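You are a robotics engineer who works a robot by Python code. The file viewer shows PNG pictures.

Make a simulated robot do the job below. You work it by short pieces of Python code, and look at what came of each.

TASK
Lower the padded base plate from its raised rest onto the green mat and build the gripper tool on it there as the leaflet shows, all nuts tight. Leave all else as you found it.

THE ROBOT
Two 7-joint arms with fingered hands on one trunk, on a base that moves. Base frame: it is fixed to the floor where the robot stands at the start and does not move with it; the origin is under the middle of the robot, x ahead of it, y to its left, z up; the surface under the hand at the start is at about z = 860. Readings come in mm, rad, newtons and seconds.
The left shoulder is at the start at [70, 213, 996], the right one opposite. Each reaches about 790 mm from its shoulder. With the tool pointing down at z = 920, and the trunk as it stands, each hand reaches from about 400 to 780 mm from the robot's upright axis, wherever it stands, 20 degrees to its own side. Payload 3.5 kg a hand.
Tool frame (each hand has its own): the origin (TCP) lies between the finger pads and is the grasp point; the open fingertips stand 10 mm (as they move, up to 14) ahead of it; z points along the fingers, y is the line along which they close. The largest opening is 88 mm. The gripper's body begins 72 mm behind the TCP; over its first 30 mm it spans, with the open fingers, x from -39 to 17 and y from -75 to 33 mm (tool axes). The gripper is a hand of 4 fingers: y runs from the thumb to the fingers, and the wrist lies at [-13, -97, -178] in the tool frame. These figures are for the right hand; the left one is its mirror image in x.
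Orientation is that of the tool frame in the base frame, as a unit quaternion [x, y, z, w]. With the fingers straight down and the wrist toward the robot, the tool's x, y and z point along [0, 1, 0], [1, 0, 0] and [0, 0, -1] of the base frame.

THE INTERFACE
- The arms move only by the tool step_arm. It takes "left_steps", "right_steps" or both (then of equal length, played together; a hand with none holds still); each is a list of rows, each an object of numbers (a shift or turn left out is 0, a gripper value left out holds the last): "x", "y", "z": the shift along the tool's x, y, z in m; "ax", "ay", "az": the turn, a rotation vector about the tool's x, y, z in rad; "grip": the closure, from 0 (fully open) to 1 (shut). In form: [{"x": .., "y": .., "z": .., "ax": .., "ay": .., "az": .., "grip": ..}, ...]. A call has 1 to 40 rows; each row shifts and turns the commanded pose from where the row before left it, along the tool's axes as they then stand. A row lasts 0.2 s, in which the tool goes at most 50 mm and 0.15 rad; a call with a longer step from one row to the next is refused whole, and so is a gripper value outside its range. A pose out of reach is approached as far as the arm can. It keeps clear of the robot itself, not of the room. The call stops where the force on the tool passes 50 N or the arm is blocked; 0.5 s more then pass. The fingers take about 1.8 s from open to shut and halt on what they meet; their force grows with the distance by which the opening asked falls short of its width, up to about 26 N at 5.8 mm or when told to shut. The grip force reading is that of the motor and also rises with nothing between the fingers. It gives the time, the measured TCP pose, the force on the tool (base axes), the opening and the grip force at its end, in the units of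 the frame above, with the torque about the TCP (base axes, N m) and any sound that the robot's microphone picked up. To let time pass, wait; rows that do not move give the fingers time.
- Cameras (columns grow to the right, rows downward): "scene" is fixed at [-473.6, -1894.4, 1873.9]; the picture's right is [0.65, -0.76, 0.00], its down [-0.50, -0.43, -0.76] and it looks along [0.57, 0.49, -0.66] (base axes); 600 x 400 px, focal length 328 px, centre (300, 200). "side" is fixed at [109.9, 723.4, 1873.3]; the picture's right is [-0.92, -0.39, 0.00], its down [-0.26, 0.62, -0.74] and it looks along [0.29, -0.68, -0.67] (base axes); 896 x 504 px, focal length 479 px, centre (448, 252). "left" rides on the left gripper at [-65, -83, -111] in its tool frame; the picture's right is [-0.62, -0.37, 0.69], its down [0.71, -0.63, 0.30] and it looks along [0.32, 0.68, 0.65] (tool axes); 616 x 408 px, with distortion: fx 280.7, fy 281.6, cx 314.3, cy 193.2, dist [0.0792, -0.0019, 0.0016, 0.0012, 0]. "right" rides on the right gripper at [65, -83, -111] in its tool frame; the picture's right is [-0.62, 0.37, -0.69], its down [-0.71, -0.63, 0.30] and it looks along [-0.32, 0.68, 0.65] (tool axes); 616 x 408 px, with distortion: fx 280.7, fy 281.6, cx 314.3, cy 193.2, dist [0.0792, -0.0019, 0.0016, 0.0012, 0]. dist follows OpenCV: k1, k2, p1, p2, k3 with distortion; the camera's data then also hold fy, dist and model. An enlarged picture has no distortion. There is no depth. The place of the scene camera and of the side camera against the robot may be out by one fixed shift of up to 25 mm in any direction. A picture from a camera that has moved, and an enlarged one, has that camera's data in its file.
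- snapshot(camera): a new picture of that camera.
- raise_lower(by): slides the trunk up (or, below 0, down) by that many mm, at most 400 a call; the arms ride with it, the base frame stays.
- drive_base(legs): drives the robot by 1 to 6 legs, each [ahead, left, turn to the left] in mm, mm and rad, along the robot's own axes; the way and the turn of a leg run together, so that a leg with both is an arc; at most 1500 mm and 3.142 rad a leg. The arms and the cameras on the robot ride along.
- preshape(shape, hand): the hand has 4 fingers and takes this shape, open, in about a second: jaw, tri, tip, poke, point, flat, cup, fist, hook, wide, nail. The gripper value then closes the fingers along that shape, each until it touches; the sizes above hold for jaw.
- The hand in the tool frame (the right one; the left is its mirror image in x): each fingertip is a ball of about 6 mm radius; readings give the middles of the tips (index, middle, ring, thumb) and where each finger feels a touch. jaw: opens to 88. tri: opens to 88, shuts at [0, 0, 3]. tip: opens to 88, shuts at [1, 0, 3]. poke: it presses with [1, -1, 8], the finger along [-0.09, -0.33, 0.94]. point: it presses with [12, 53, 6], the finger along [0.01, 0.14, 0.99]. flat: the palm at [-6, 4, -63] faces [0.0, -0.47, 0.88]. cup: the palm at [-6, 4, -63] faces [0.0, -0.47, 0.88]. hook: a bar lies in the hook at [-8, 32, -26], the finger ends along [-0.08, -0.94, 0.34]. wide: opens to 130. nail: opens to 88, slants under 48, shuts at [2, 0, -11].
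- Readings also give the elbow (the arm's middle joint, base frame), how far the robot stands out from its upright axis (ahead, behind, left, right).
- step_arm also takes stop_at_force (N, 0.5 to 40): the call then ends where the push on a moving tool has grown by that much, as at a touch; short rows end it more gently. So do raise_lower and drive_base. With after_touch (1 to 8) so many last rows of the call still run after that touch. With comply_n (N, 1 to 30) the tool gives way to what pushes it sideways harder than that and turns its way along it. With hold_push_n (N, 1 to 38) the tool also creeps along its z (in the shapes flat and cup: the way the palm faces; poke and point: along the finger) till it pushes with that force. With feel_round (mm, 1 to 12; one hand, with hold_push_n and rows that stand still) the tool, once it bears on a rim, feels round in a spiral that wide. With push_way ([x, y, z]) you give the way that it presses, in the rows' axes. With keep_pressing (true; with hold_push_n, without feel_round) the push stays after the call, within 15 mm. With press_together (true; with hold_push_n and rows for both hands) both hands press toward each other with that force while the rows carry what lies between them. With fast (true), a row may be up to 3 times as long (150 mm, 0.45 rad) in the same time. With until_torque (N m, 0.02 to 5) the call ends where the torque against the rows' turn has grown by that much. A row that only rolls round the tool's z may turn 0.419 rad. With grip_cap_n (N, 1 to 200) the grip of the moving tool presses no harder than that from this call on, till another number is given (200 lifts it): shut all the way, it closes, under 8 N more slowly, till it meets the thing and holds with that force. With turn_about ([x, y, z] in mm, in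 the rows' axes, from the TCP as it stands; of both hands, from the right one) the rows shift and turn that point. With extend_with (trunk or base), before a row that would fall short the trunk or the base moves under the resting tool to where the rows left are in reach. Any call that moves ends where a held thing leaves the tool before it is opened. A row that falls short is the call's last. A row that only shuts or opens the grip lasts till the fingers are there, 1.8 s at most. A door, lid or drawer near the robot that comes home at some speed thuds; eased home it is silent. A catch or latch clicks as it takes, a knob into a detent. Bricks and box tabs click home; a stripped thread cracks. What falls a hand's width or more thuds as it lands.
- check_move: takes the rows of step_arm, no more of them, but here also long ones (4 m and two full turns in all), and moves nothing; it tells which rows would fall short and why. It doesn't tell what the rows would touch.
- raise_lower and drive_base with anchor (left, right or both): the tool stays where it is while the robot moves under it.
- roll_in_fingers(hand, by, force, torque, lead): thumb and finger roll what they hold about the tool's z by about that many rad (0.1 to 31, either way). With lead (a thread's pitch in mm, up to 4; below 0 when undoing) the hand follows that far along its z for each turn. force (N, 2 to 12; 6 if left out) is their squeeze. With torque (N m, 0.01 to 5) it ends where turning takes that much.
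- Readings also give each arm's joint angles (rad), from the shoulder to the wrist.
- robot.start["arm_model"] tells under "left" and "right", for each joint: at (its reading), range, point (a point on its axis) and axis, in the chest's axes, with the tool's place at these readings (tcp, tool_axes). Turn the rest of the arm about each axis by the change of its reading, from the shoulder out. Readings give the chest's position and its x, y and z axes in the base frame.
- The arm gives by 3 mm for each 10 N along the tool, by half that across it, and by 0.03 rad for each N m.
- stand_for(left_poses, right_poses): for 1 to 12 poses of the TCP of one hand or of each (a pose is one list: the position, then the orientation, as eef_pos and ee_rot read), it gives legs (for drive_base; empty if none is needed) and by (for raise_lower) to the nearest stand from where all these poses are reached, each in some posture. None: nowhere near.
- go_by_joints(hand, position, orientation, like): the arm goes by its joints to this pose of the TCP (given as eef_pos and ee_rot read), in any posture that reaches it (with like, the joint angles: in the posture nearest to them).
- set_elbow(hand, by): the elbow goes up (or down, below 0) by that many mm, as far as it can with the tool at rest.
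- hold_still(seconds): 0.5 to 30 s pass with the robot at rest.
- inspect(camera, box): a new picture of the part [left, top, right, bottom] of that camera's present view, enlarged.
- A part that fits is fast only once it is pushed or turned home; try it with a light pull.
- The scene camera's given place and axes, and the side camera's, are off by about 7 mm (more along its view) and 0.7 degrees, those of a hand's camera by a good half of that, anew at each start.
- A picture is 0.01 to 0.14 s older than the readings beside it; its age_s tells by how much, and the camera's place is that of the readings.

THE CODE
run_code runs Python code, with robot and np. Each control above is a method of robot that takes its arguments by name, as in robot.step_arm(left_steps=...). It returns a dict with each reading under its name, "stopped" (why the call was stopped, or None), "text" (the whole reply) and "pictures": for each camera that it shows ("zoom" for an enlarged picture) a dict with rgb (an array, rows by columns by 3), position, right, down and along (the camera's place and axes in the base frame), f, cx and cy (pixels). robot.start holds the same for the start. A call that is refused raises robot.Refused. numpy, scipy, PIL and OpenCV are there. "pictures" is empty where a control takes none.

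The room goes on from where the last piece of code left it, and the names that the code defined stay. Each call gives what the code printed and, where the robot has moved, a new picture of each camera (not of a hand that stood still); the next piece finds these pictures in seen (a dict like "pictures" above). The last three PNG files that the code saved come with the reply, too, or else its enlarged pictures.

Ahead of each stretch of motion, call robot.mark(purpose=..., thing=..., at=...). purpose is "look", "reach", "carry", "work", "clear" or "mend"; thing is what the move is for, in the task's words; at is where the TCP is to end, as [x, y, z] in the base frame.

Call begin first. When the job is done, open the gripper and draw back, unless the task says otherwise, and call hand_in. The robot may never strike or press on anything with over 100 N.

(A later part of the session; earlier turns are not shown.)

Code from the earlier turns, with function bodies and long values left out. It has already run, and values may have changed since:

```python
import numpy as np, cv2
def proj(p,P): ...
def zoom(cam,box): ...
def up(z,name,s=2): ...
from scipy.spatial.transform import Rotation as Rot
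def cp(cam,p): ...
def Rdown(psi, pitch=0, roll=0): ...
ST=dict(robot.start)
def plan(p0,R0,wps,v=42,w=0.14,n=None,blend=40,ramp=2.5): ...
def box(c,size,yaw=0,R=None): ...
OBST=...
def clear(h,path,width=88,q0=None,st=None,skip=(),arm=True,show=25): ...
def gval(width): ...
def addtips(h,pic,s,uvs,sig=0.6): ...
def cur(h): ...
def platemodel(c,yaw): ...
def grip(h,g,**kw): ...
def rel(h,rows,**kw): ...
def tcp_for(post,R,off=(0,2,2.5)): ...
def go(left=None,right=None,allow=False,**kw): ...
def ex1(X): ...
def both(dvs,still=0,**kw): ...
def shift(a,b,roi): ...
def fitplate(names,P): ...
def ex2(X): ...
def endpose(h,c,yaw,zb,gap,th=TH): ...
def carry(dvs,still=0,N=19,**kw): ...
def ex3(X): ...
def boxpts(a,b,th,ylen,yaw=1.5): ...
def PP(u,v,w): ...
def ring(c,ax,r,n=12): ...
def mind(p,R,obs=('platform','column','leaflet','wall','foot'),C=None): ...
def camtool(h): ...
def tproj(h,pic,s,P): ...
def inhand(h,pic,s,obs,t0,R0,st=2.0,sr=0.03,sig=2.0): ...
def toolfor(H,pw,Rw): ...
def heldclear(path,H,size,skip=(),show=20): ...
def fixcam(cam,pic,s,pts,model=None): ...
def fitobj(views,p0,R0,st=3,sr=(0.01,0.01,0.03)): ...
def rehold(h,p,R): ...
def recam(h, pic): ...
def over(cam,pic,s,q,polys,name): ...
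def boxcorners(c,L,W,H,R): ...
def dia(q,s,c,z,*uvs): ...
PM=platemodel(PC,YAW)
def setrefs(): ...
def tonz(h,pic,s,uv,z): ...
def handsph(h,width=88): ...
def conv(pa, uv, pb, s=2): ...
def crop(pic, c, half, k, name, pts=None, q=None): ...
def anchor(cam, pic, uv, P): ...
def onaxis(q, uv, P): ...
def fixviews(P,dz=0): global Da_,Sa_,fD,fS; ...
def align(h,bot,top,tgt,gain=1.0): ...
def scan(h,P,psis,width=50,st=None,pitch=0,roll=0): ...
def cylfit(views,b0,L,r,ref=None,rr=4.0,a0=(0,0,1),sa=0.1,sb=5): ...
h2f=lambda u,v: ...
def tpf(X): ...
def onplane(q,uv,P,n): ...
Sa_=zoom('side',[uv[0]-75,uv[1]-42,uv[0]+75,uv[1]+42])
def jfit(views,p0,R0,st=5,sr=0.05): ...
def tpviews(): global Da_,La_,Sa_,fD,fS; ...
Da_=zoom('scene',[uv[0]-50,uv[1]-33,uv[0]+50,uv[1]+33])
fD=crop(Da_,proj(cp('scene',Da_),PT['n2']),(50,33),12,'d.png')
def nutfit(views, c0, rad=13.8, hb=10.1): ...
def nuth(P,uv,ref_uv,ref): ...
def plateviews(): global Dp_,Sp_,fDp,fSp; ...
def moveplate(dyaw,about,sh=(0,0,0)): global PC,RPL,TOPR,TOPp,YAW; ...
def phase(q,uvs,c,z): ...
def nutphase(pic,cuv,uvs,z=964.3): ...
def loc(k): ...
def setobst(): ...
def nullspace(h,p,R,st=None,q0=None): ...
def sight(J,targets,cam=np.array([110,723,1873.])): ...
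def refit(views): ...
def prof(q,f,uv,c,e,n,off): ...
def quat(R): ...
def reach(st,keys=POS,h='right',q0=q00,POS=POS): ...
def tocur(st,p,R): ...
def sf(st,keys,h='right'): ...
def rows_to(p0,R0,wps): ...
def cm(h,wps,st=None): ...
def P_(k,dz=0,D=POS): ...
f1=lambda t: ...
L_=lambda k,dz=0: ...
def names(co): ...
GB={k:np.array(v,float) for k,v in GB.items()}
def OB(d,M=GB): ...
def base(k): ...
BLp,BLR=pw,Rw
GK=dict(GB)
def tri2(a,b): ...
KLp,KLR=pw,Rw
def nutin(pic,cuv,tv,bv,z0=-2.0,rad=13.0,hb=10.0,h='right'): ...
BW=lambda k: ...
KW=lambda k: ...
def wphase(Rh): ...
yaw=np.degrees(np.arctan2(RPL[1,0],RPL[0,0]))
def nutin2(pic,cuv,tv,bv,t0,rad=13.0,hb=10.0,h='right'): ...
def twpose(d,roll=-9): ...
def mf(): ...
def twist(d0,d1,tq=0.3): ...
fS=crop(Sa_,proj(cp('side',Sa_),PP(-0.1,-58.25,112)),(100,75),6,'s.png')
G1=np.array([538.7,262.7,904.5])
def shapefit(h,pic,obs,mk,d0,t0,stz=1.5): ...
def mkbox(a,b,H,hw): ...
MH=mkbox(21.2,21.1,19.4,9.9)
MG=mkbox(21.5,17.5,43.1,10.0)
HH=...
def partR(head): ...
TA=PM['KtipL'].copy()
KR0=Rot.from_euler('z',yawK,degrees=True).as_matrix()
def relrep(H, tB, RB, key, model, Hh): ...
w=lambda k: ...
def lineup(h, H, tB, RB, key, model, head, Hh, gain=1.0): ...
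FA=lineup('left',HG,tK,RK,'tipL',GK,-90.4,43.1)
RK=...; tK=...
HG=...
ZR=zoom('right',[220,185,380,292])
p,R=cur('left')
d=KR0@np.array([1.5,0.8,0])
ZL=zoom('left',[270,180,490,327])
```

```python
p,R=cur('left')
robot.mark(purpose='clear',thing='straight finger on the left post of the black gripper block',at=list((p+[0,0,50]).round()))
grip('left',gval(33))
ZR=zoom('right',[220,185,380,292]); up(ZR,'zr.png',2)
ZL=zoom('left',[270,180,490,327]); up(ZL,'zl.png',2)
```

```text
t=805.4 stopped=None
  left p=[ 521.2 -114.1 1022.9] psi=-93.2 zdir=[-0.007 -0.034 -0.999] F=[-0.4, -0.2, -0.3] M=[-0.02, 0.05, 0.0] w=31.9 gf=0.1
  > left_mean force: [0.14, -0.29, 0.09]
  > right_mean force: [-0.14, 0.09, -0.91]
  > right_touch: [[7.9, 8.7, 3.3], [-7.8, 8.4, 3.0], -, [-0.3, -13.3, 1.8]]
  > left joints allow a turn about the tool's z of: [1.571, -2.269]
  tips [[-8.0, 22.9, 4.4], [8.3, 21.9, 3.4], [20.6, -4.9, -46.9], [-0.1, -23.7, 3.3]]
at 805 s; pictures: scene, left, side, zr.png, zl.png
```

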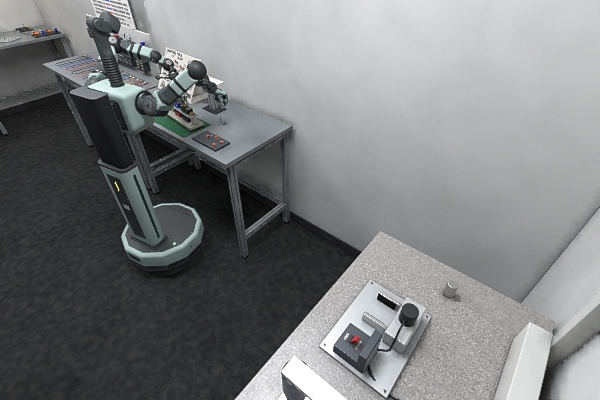

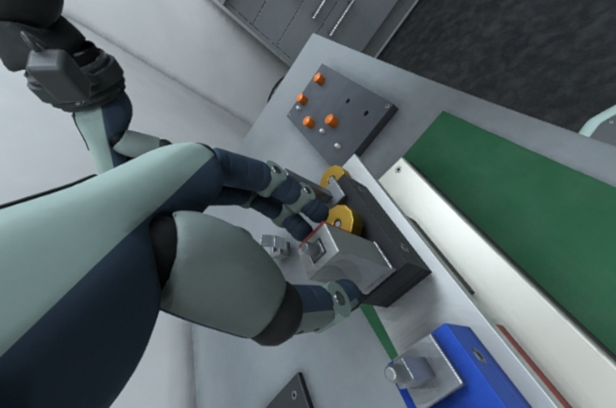

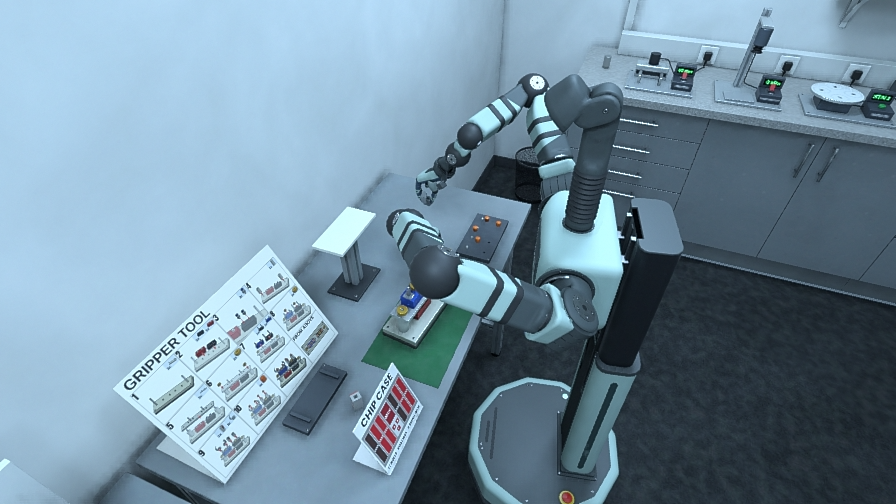

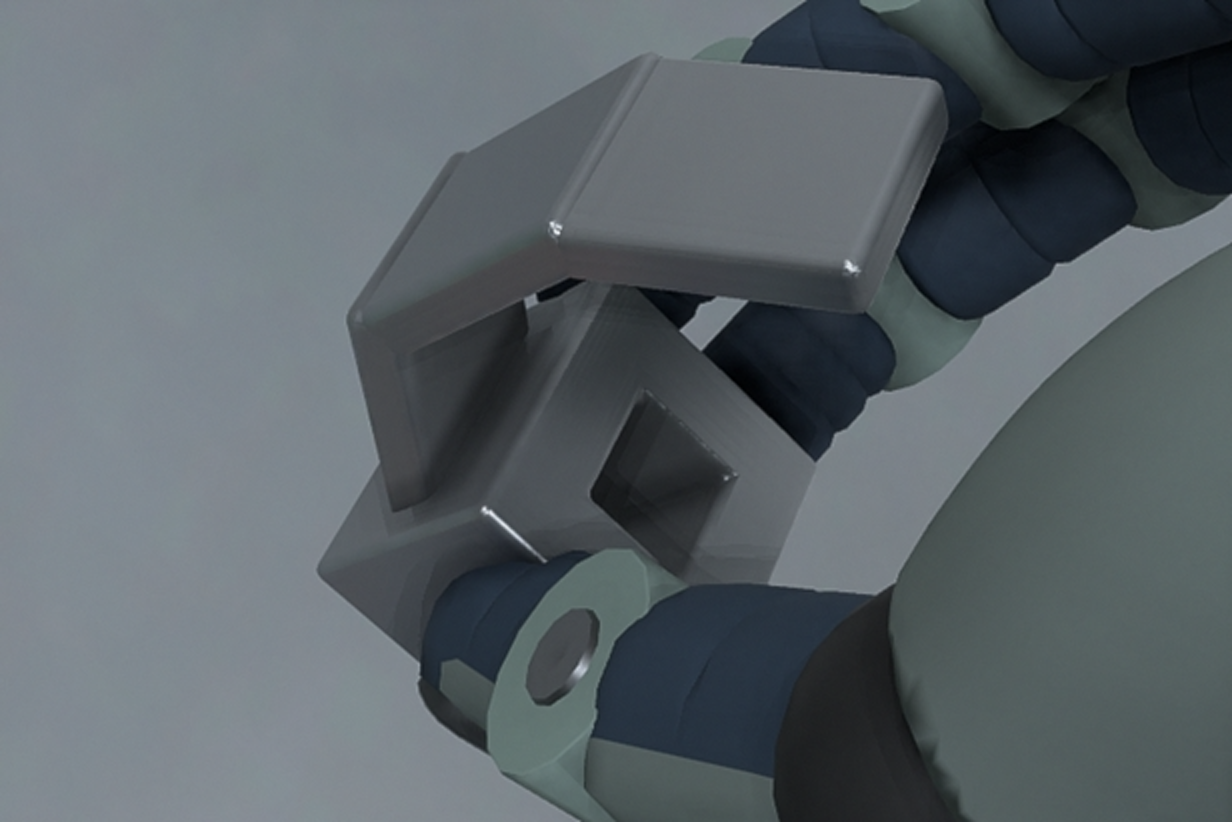

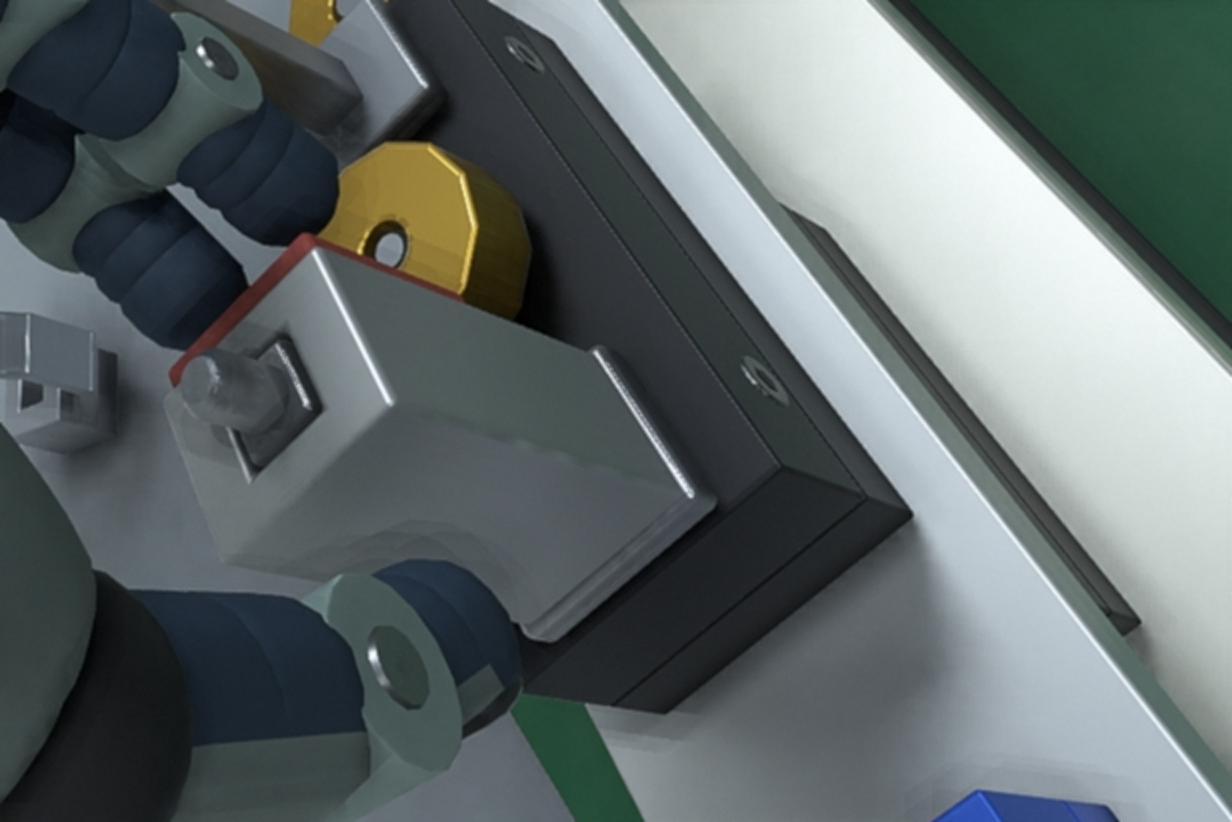

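```python
HH0=HH
HH=inhand('right',ZR,2,OB({'tpm':(482,508),'tmp':(818,463),'bpm':(313,572),'hpp':(645,386),'hmp':(740,476),'hpm':(585,495),'kneeM':(554,230),'tipM':(851,268)},MH),HH[0]+[0,-1.5,0.5],HH[1],st=1.0,sr=0.08)
print(HH[1].round(3))
OBST['sA']=box(PP(-0.4,-28.7,115.5),(21.5,20.5,43),yaw)
TB=PM['BtipL'].copy(); yawB=np.degrees(np.arctan2(*(PM['BtipL']-PM['BtipR'])[1::-1]))-90; print(yawB,np.degrees(np.arctan2(BLR[1,0],BLR[0,0])))
pB,RBt=toolfor(HH,TB+[0,0,19.4+7],Rdown(-4.5)); print(pB,RBt.round(2))
pL,RL=cur('left'); G1h=G1+[0,0,36]
WL=[(pL+[0,0,52],RL,15),(np.array([545,60,1075.]),Rdown(-105),60),(G1h+[8,-12,70],Rdown(-122),40),(G1h,Rdown(-122))]
WR=[(np.array([615,-260,1070.]),Rdown(-6),60),(np.array([575,-70,1078.]),RBt,50),(pB+[4,-8,22],RBt,12),(pB,RBt)]
pl=plan(*cur('left'),WL,v=38); pr=plan(*cur('right'),WR,n=len(pl)); print(len(pl))
q=clear('left',pl,width=36); q=clear('right',pr,width=22)
heldclear(pr,(HH[0]+HH[1]@[5,0,19.4],HH[1]@np.diag([1,-1,-1.])),(40,22,50))
print([round(np.linalg.norm(a[0]-b[0])) for a,b in zip(pl,pr)])
go(left=WL,right=WR,v=38,dry=True);
```

```text
inhand t [ 0.4 -2.9 -4.4] rot [-0.5 -0.7 -0.8] res px [ 2.  2.  1.  2.  3. -1. -4. -3. -1. -0. -2.  2.  1. -0.  0. -0.]
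[[ 0.998  0.012 -0.06 ]
 [-0.012  1.    -0.009]
 [ 0.06   0.009  0.998]]
-3.500709149406262 -3.5009536968456088
[ 532.49436285    4.64354506 1035.03800873] [[ 0.09  1.    0.01]
 [ 0.99 -0.09  0.06]
 [ 0.06  0.01 -1.  ]]
15
left ikerr 0.3 {'KtipL': (10, 'tip', 0), 'KtipR': (22, 'finger', 0), 'sA': (7, 'tip', 0)}
right ikerr 0.2 {'BtipL': (15, 'tip', 14)}
held {'BtipL': (7, 14)}
[250, 233, 234, 238, 241, 245, 250, 255, 261, 267, 274, 282, 278, 275, 275]
15 rows; ['every row is in reach']
at 805 s; pictures: scene, side
```

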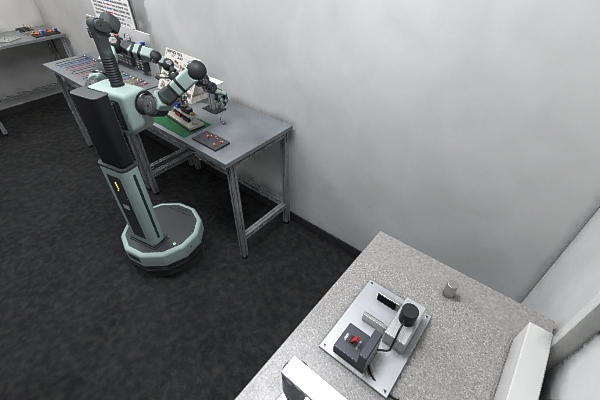

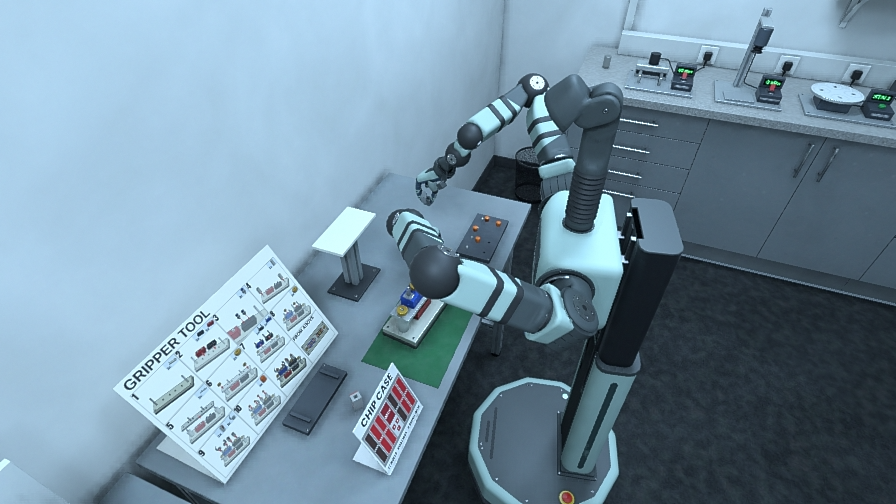

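```python
robot.mark(purpose='carry',thing='hook finger to the left post of the blue gripper block (left hand reaches for the second straight finger)',at=list(pB.round(1)))
go(left=WL,right=WR,v=34,gl=gval(36))
ZR=zoom('right',[170,165,410,325])
fixviews(TB,8); up(ZR,'zr.png',2)
```

```text
t=810.0 stopped=None
  left p=[539.9 261.8 940.1] psi=-121.9 zdir=[ 0.001 -0.002 -1.   ] F=[0.1, 0.0, 0.3] M=[-0.03, 0.03, -0.01] w=34.4 gf=0.0
  right p=[ 532.5    3.  1036.5] psi=-5.0 zdir=[ 0.016  0.063 -0.998] F=[0.3, -0.2, -1.0] M=[0.0, -0.01, 0.02] w=16.9 gf=10.3
  > right_touch: [[5.9, 9.4, 2.8], [-8.1, 9.3, 3.3], -, [-1.3, -13.7, 2.4]]
  > left joints allow a turn about the tool's z of: [1.396, -4.712]
  > right joints allow a turn about the tool's z of: [0.0, -3.84]
at 810 s; pictures: scene, right, left, side, s.png, d.png, zr.png
```

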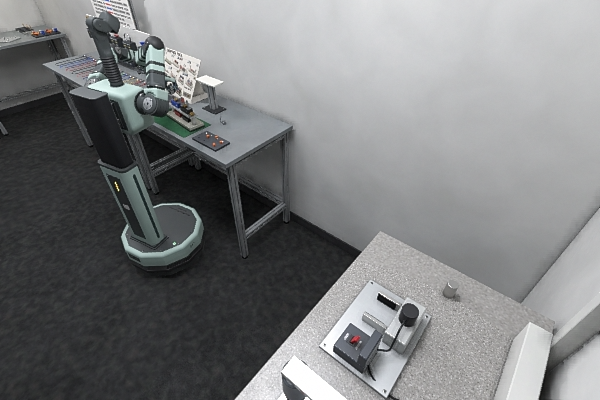

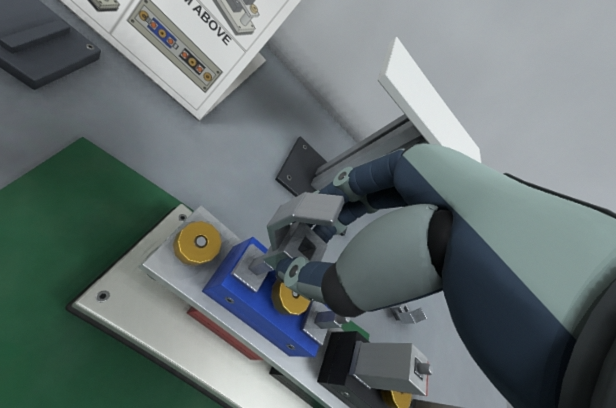

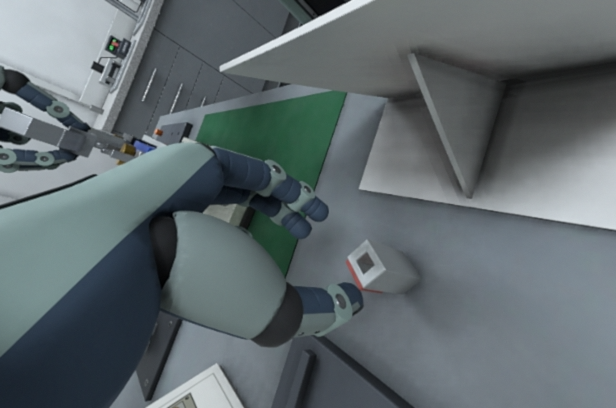

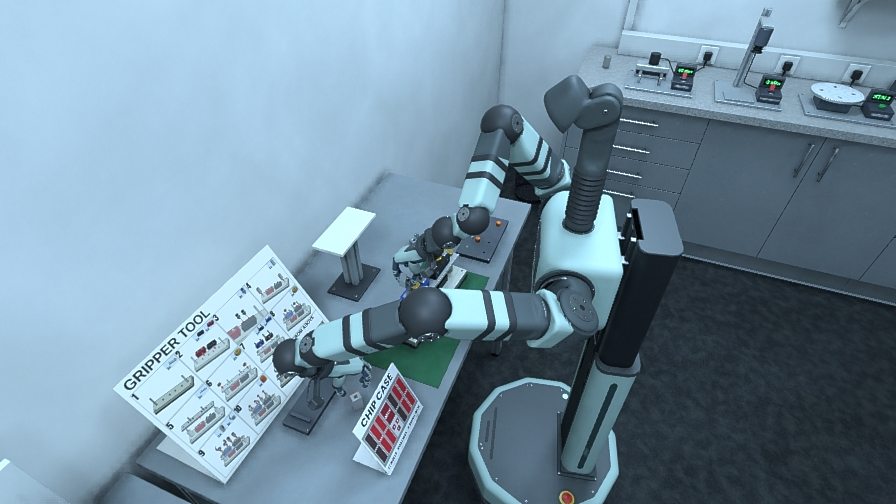

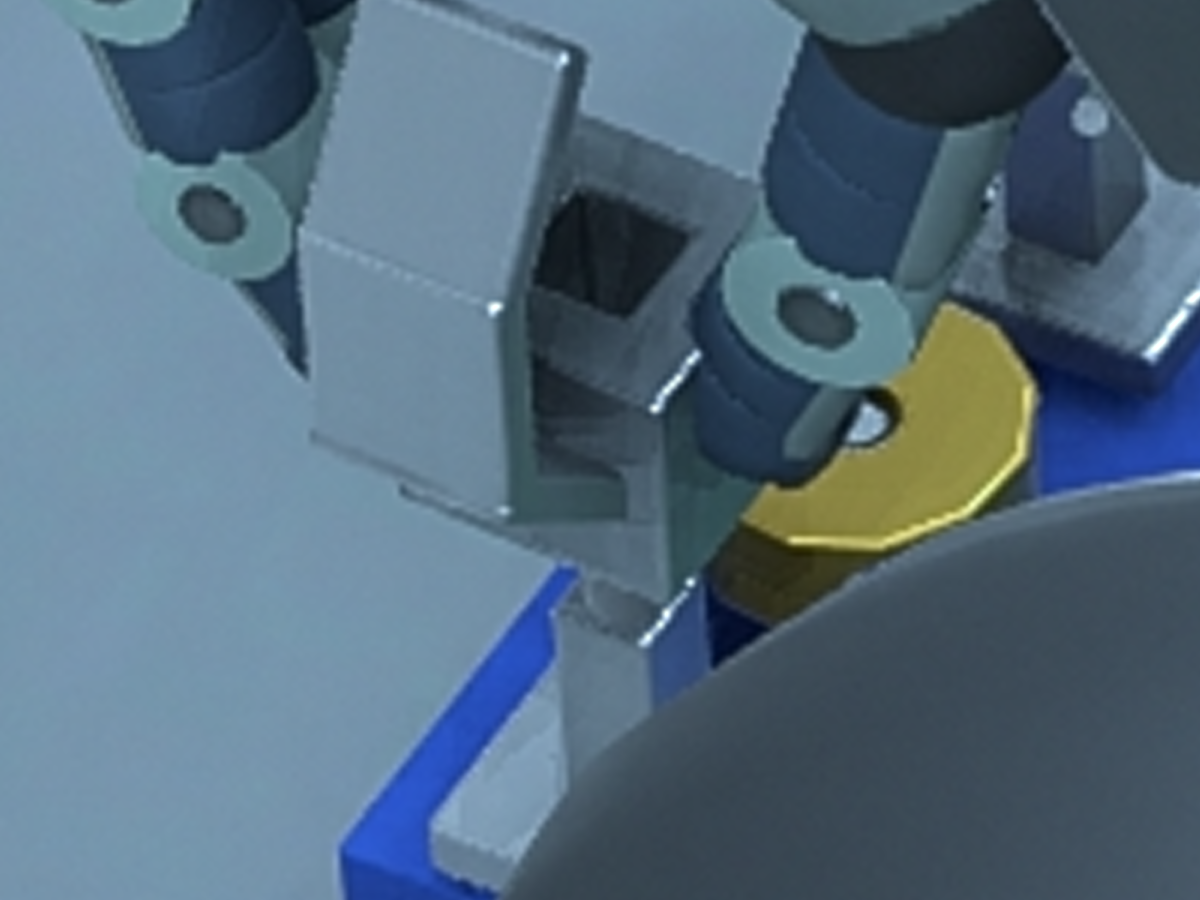

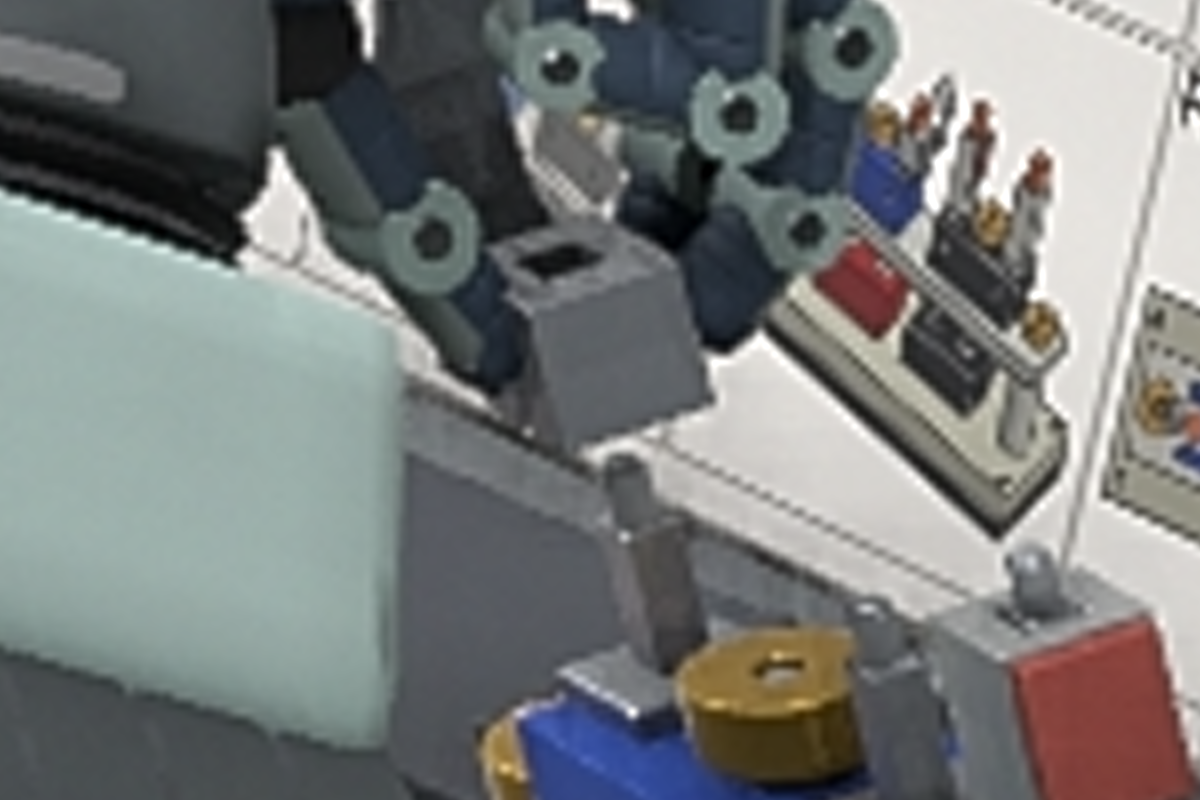

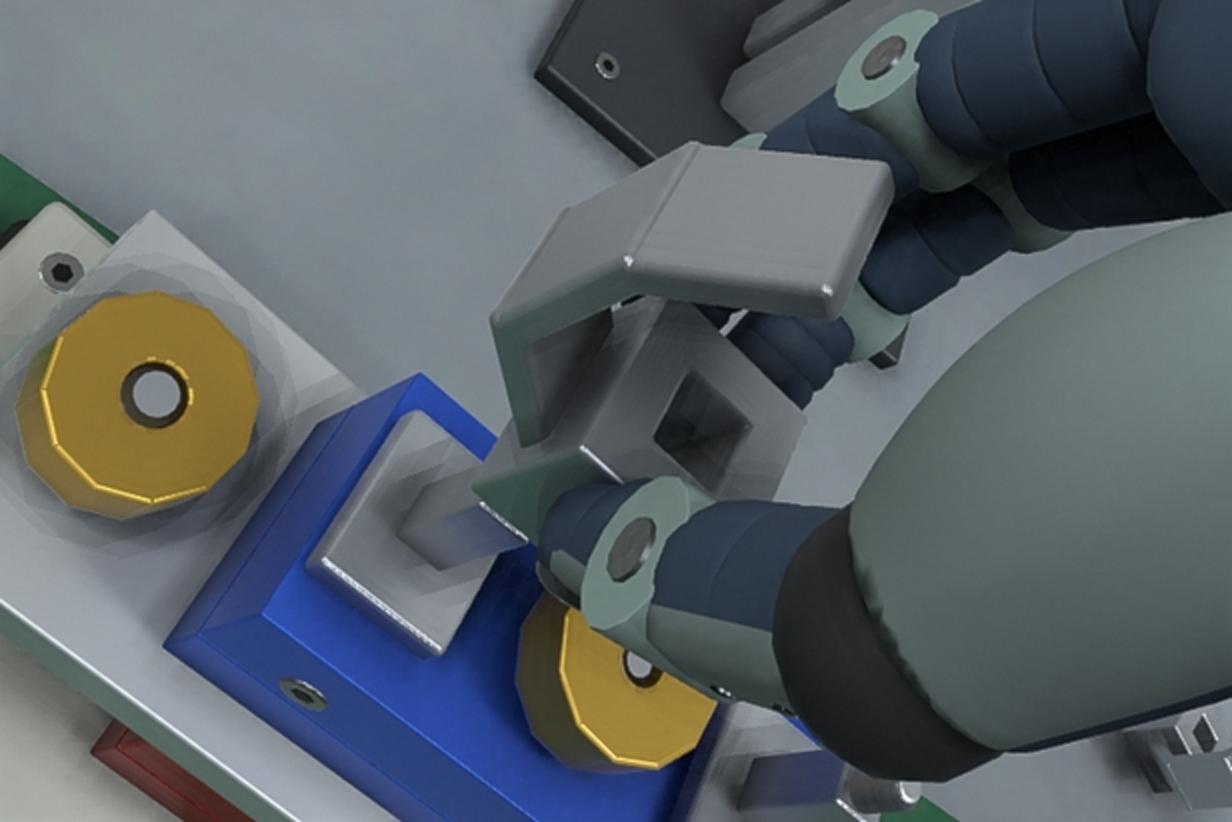

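```python
for s,n in((1,'L'),(-1,'R')):
    for su,a in((-1,'N'),(1,'F')):
        for sv,b in((1,'L'),(-1,'R')):
            GB['sh'+n+a+b]=np.array([su*3.3,s*31.1+sv*3.3,24.4]); GK['sh'+n+a+b]=np.array([su*3.3,s*31.1+sv*3.3,48.2])
p,R=cur('right')
tB,RB=inhand('right',ZR,2,OB({'tNL':(261,614),'tFL':(419,371),'bNL':(162,646),'scrL':(303,694),'nut':(642,665),'shLNL':(482,504),'shLNR':(526,542),'tipR':(906,792)},GB),R.T@(BLp-p),R.T@BLR,st=3,sr=0.015,sig=1.5)
hob={'tpm':(581,447),'tmp':(808,419),'bpm':(470,488),'hpp':(693,367),'hmp':(754,427),'hpm':(650,438),'kneeM':(629,260),'tipM':(827,289)}
HH=inhand('right',ZR,2,OB(hob,MH),HH[0],HH[1],st=0.7,sr=0.04,sig=1.5)
relrep(HH,tB,RB,'tipL',GB,19.4)
print('block by EST',(p+R@tB-BLp).round(1),np.degrees(Rot.from_matrix(R@RB).as_rotvec()).round(2))
BWf=lambda k: BLp+BLR@GB[k]
RF=lambda d,W:[(W(k),uv) for k,uv in d.items()]
Rw0=BLR@RB.T@HH[1]; pw0=BLp+BLR@RB.T@(HH[0]-tB)
pw,Rw=jfit([(cp('side',Sa_),fS,OB({'tpm':(655,409),'bpm':(668,603),'bpp':(400,490),'kneeM':(495,308),'tipM':(565,58),'hpm':(628,320),'hmm':(695,236)},MH),RF({'shLNL':(645,642),'shLFL':(556,609),'shLNR':(692,580),'tFL':(340,848),'nut':(871,419)},BWf),0.25,3,0.0005),
 (cp('scene',Da_),fD,OB({'bmm':(566,449),'bmp':(714,402),'tmm':(527,318),'tmp':(678,265),'tpm':(487,249)},MH),RF({'tipL':(624,462),'nut':(778,668),'tipR':(872,606)},BWf),0.35,3,0.0005)],pw0,Rw0,st=3,sr=0.015)
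print('fixed cams: bottom',(BLR.T@(pw+Rw@[0,0,19.4]-BWf('tipL'))).round(2),(BLR.T@Rw).round(3))
```

```text
inhand t [-36.1  -1.4  53.7] rot [-0.   0.4  0.6] res px [-0.  1.  3.  1. -2. -1. -0.  0.  0. -0.  1.  2. -2. -1.  1. -1.]
inhand t [-0.3 -2.7 -4.6] rot [-0.8 -0.2  0.7] res px [ 1.  1.  1.  2.  1. -1. -3. -3.  1. -0. -1.  2.  0.  1.  0. -1.]
bottom [-0.94  1.25  8.24] top [-1.21  1.39 27.64] part y heading -1.12 axis [-0.014  0.008  1.   ]
block by EST [ 0.9 -1.9 -1.3] [ 0.2   0.06 -4.12]
   view 0 [-0.1 -0.2 -0.4  0.1  0.   0.  -0.3 -0.4 -0.3  0.  -0.   0.2  0.7 -0.2
  0.2  0.3  0.6  0.4  0.2  0.2  0.2 -0.  -0.7 -0.3] shift [ 0.2  1.4 -0.4] [0.   0.01 0.  ]
   view 1 [ 0.7  0.5  0.8  0.3  0.8 -1.   0.6 -0.4 -3.8  1.6  0.1 -0.4  0.6  0.1
  0.2 -0.8] shift [-1.1 -0.9  0.5] [-0.01 -0.01  0.01]
obj in plate frame [ -0.94  89.15 149.09] rot vs R0 (world axes) deg [ 1.39 -0.61 -1.09] sd [0.17 0.22 0.23] [0.29 0.27 0.43]
fixed cams: bottom [-0.14  0.56  7.39] [[ 0.039  0.999  0.023]
 [ 0.999 -0.039  0.017]
 [ 0.018  0.023 -1.   ]]
at 810 s; pictures: none, as the robot has not moved
```

```python
pw,Rw=jfit([(cp('side',Sa_),fS,OB({'tpm':(655,409),'bpm':(668,603),'bpp':(400,490),'kneeM':(495,308),'tipM':(565,58),'hpm':(628,320),'hmm':(695,236)},MH),RF({'shLNL':(645,642),'shLFL':(556,609),'shLNR':(692,580),'tFL':(340,848),'nut':(871,419)},BWf),0.25,3,0.0005),
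 (cp('scene',Da_),fD,OB({'bmm':(566,449),'bmp':(714,402),'tmm':(527,318),'tmp':(678,265)},MH),RF({'tipL':(624,462),'nut':(778,668),'tipR':(872,606)},BWf),0.35,3,0.0005)],pw0,Rw0,st=3,sr=0.015)
print('fixed cams: bottom',(BLR.T@(pw+Rw@[0,0,19.4]-BWf('tipL'))).round(2),(BLR.T@Rw).round(3))
ZL=zoom('left',[322,230,442,310]); up(ZL,'zl.png',2)
```

```text
view 0 [ 0.  -0.2 -0.2  0.  -0.1  0.2  0.  -0.1 -0.1  0.2 -0.   0.3  0.6 -0.3
  0.1  0.1  0.5  0.2  0.1  0.1  0.  -0.1 -0.8 -0.4] shift [ 0.5  0.4 -1.9] [-0.   -0.    0.01]
   view 1 [ 0.1  0.6  0.1  0.3  0.2 -0.8 -0.2 -0.4 -0.3  0.1  0.2  0.6 -0.2 -0.4] shift [-0.6 -0.4  0.5] [-0.  0.  0.]
obj in plate frame [ -1.22  89.61 149.35] rot vs R0 (world axes) deg [ 1.11 -0.73  0.12] sd [0.17 0.23 0.24] [0.29 0.27 0.44]
fixed cams: bottom [-0.36  0.93  7.65] [[ 0.017  1.     0.026]
 [ 1.    -0.018  0.012]
 [ 0.013  0.025 -1.   ]]
at 810 s; pictures: zl.png
```

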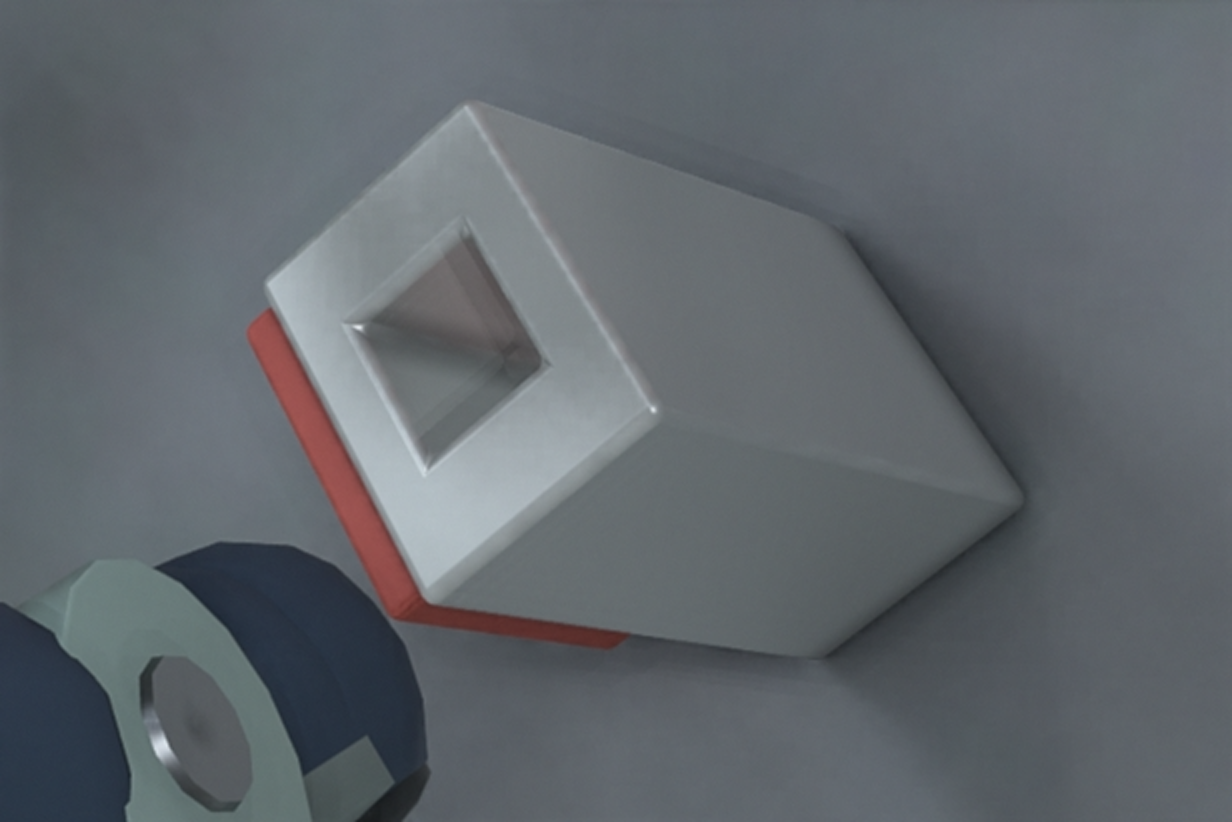

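```python
tG,RG,dG=shapefit('left',ZL,{'tmp':(471,97),'tmm':(658,411),'tpp':(262,286),'tpm':(428,604),'bmp':(840,226),'bmm':(1027,499),'bpm':(820,661),'hmp':(466,214),'hpp':(343,324),'hpm':(426,475),'hmm':(552,365)},mkbox,np.array([17.5,21.5,43.1,10]),np.array([0,0,36.]),stz=1.5)
p,R=cur('left'); G1=p+R@tG; psg=np.degrees(np.arctan2((R@RG)[1,1],(R@RG)[0,1])); print(G1,psg)
RG1=Rdown(psg); pl_=G1+RG1@np.array([0.8,0.3,6.0])
tB=tB+RB@np.array([-0.33,0.2,0.3])
FB=lineup('right',HH,tB,RB,'tipL',GB,0,19.4)
print(FB(0)[0]-cur('right')[0])
robot.mark(purpose='carry',thing='hook finger onto the left post of the blue gripper block (left hand reaches for the second straight finger)',at=list(FB(-28)[0].round(1)))
go(right=[FB(5.5)+(0.5,),FB(3)],left=[(pl_+[0,0,25],RG1,10),(pl_,RG1)],gl=gval(33),v=10)
r=go(right=[FB(-14)],v=2.5,stop_at_force=2.5,allow=True)
ZR=zoom('right',[170,165,410,325]); ZL=zoom('left',[250,190,410,297])
fixviews(TB,-5); up(ZR,'zr.png',2)
```

```text
t [ 0.2 -0.9 35.6] rot [ 0.4 -0.6  2.1] dims [17.71 21.48 43.49 10.22] res [-3.  1.  0. -1. -1. -1. -3. -1. -1. -0.  2.  1. -1. -1.  2.  2.  2.  1.
 -0. -0.  4. -0.]
[539.29129184 263.34683934 904.85824535] -124.11521865226341
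[ 0.70436283 -1.08100319 -7.97955639]
t=811.9 stopped=None
  left p=[539.7 262.9 897. ] psi=-124.1 zdir=[ 0.    -0.006 -1.   ] F=[-0.2, 0.1, -1.1] M=[0.01, 0.01, 0.03] w=32.1 gf=0.2
  right p=[ 532.3    3.9 1031. ] psi=-3.8 zdir=[ 0.003  0.061 -0.998] F=[0.2, 0.0, -1.3] M=[-0.01, -0.01, 0.03] w=16.9 gf=10.2
  > right_touch: [[6.5, 9.0, 2.1], [-7.8, 8.4, 3.3], -, [-1.1, -12.9, 1.9]]
  > left joints allow a turn about the tool's z of: [1.222, -4.712]
  > right joints allow a turn about the tool's z of: [0.0, -3.84]
t=813.9 stopped=None
  right p=[ 532.5    1.5 1014.9] psi=-3.8 zdir=[ 0.003  0.061 -0.998] F=[0.0, 0.6, -1.0] M=[0.0, -0.01, 0.0] w=16.1 gf=10.3
  > right_touch: [[5.6, 9.0, 3.3], [-6.7, 8.9, 3.0], -, [0.5, -12.7, 1.7]]
  > right joints allow a turn about the tool's z of: [0.0, -3.665]
at 814 s; pictures: scene, right, left, side, s.png, d.png, zr.png
```

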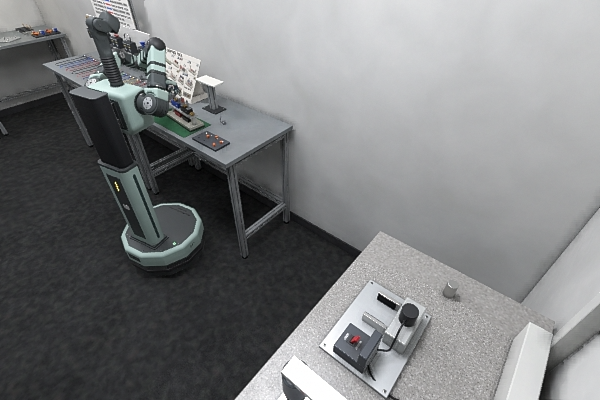

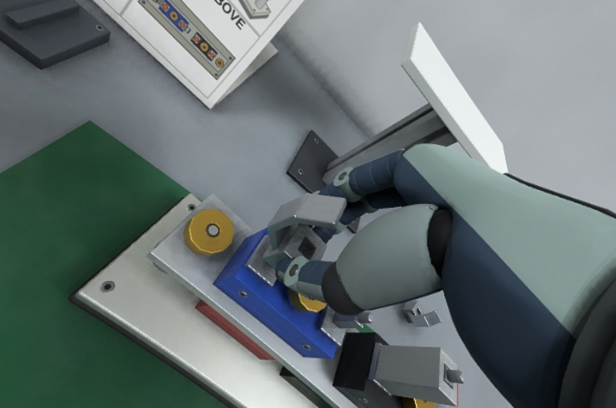

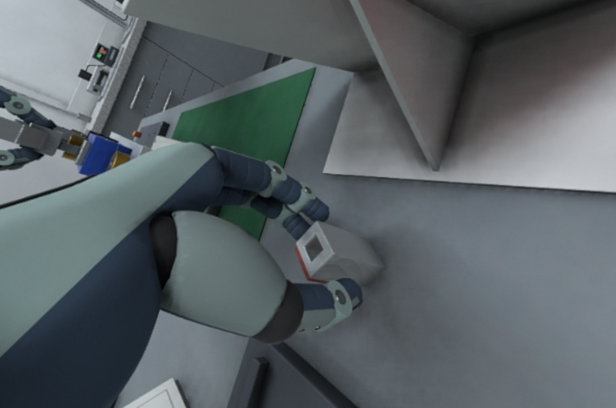

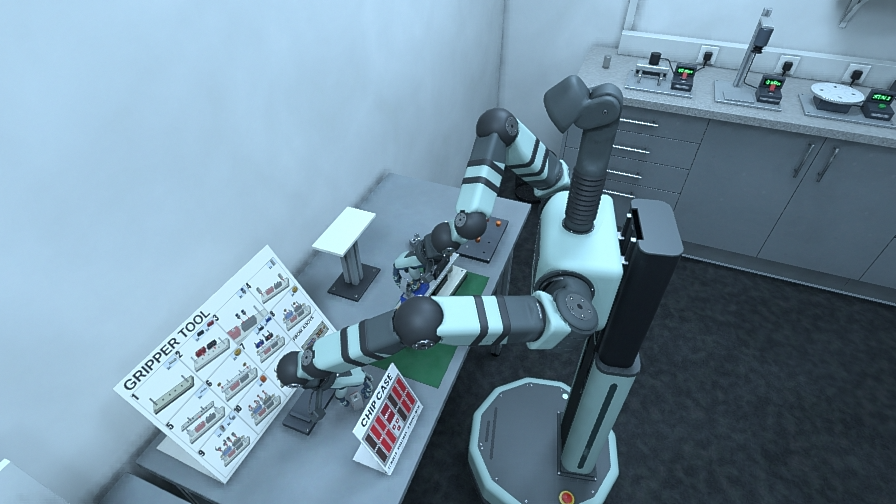

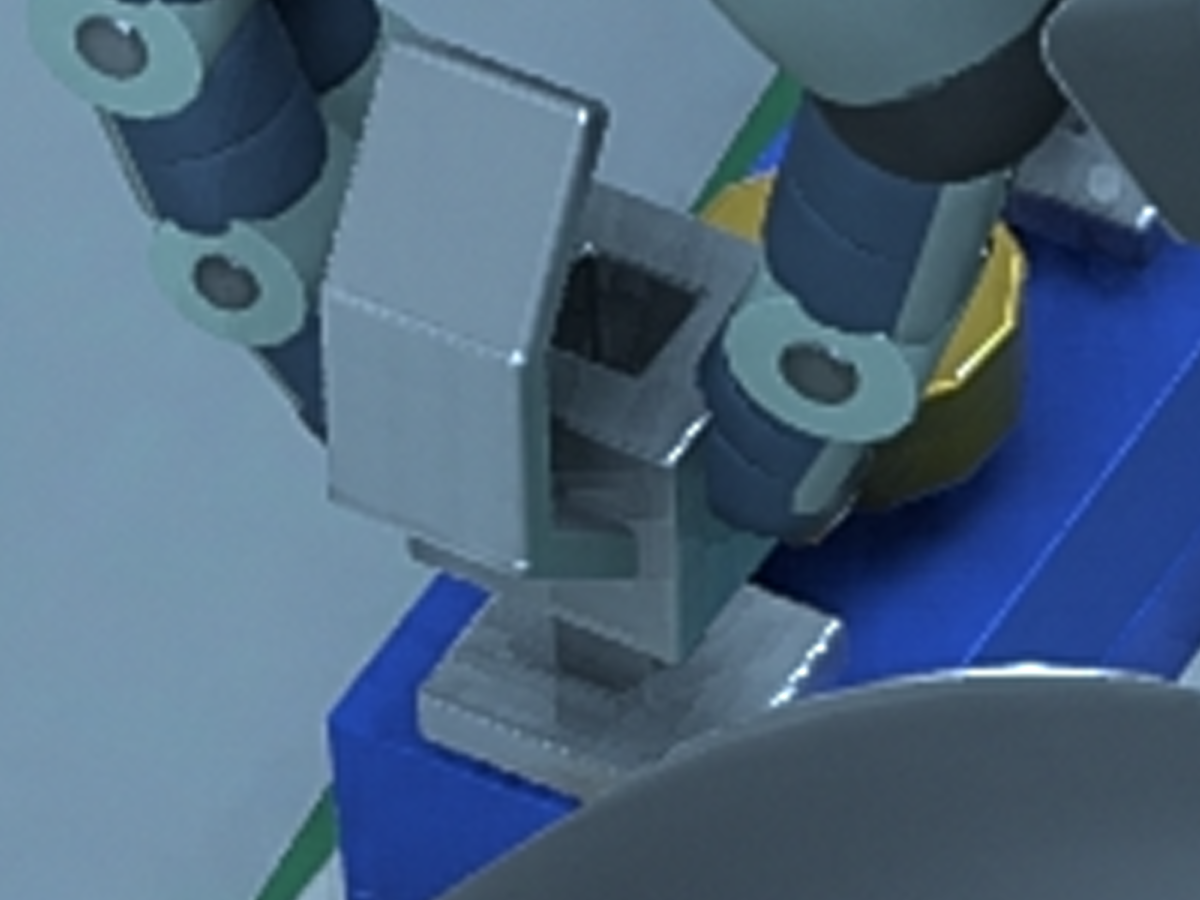

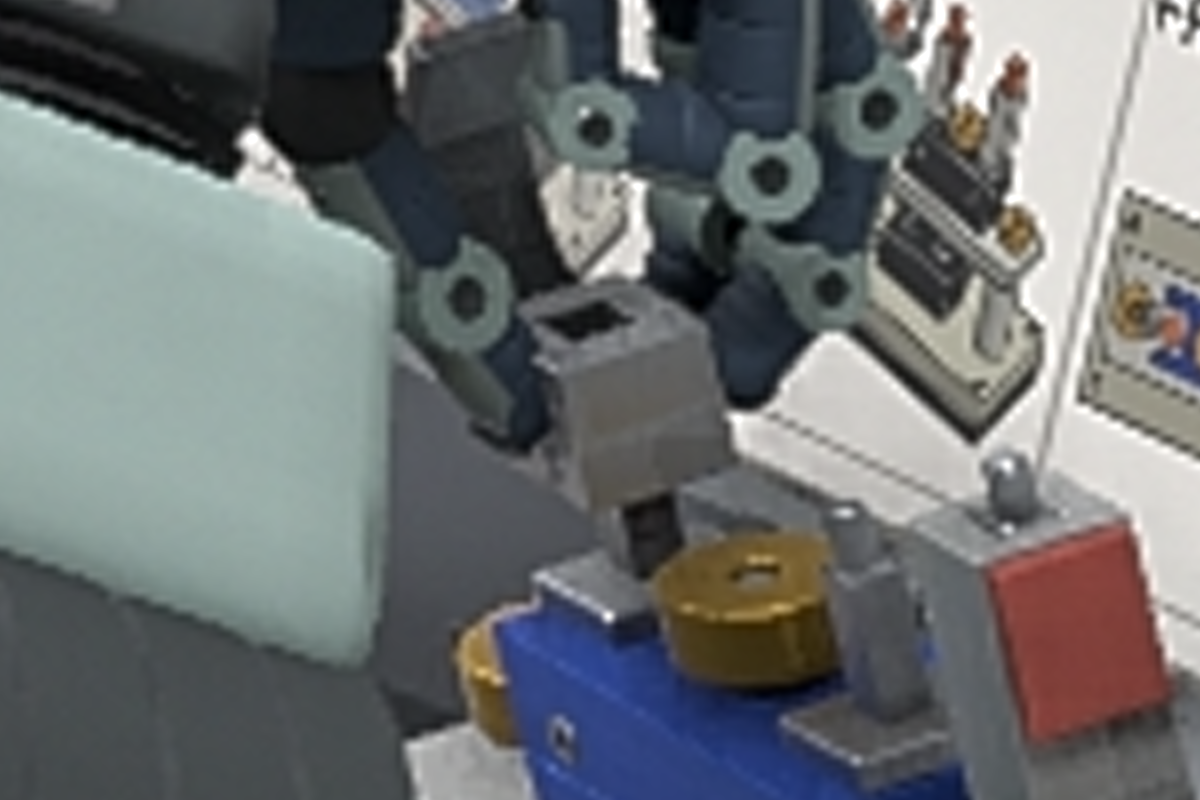

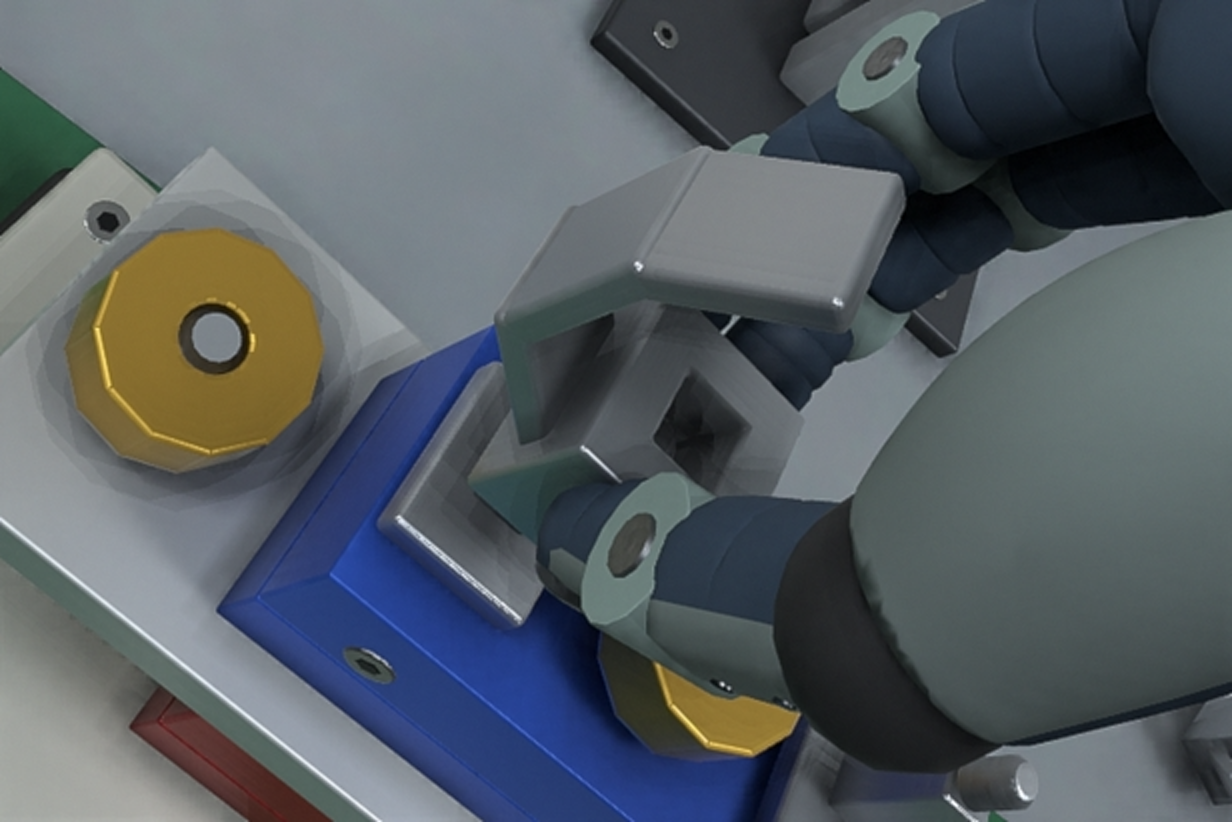

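```python
r=go(right=[FB(-30.5)],v=3,stop_at_force=3,allow=True)
ZR=zoom('right',[170,165,410,325]); ZL=zoom('left',[250,190,410,297])
fixviews(TB,-12); up(ZR,'zr.png',2); up(ZL,'zl.png',2); _=crop(Da_,proj(cp('scene',Da_),TB+[0,0,-12]),(75,50),8,'d.png')
```

```text
t=815.9 stopped=stopped in row 8 (right hand): the force on the tool changed by as much as was asked; the commanded pose now lies on the row's line, as far along as the tool got
  right p=[ 532.     3.  1001.5] psi=-3.8 zdir=[ 0.002  0.062 -0.998] F=[-0.4, -0.9, -0.1] M=[-0.03, 0.01, -0.02] w=14.4 gf=10.4
  > right_touch: [[6.9, 9.2, 4.5], [-7.8, 9.0, 2.9], -, [-0.4, -13.1, 1.5]]
  > right joints allow a turn about the tool's z of: [0.0, -3.665]
  > stopped in row 8 (right hand): the force on the tool changed by as much as was asked; the commanded pose now lies on the row's line, as far along as the tool got
  est reset [-1.2 -0.6  4.9]
at 816 s; pictures: scene, right, side, zr.png, zl.png, d.png
```

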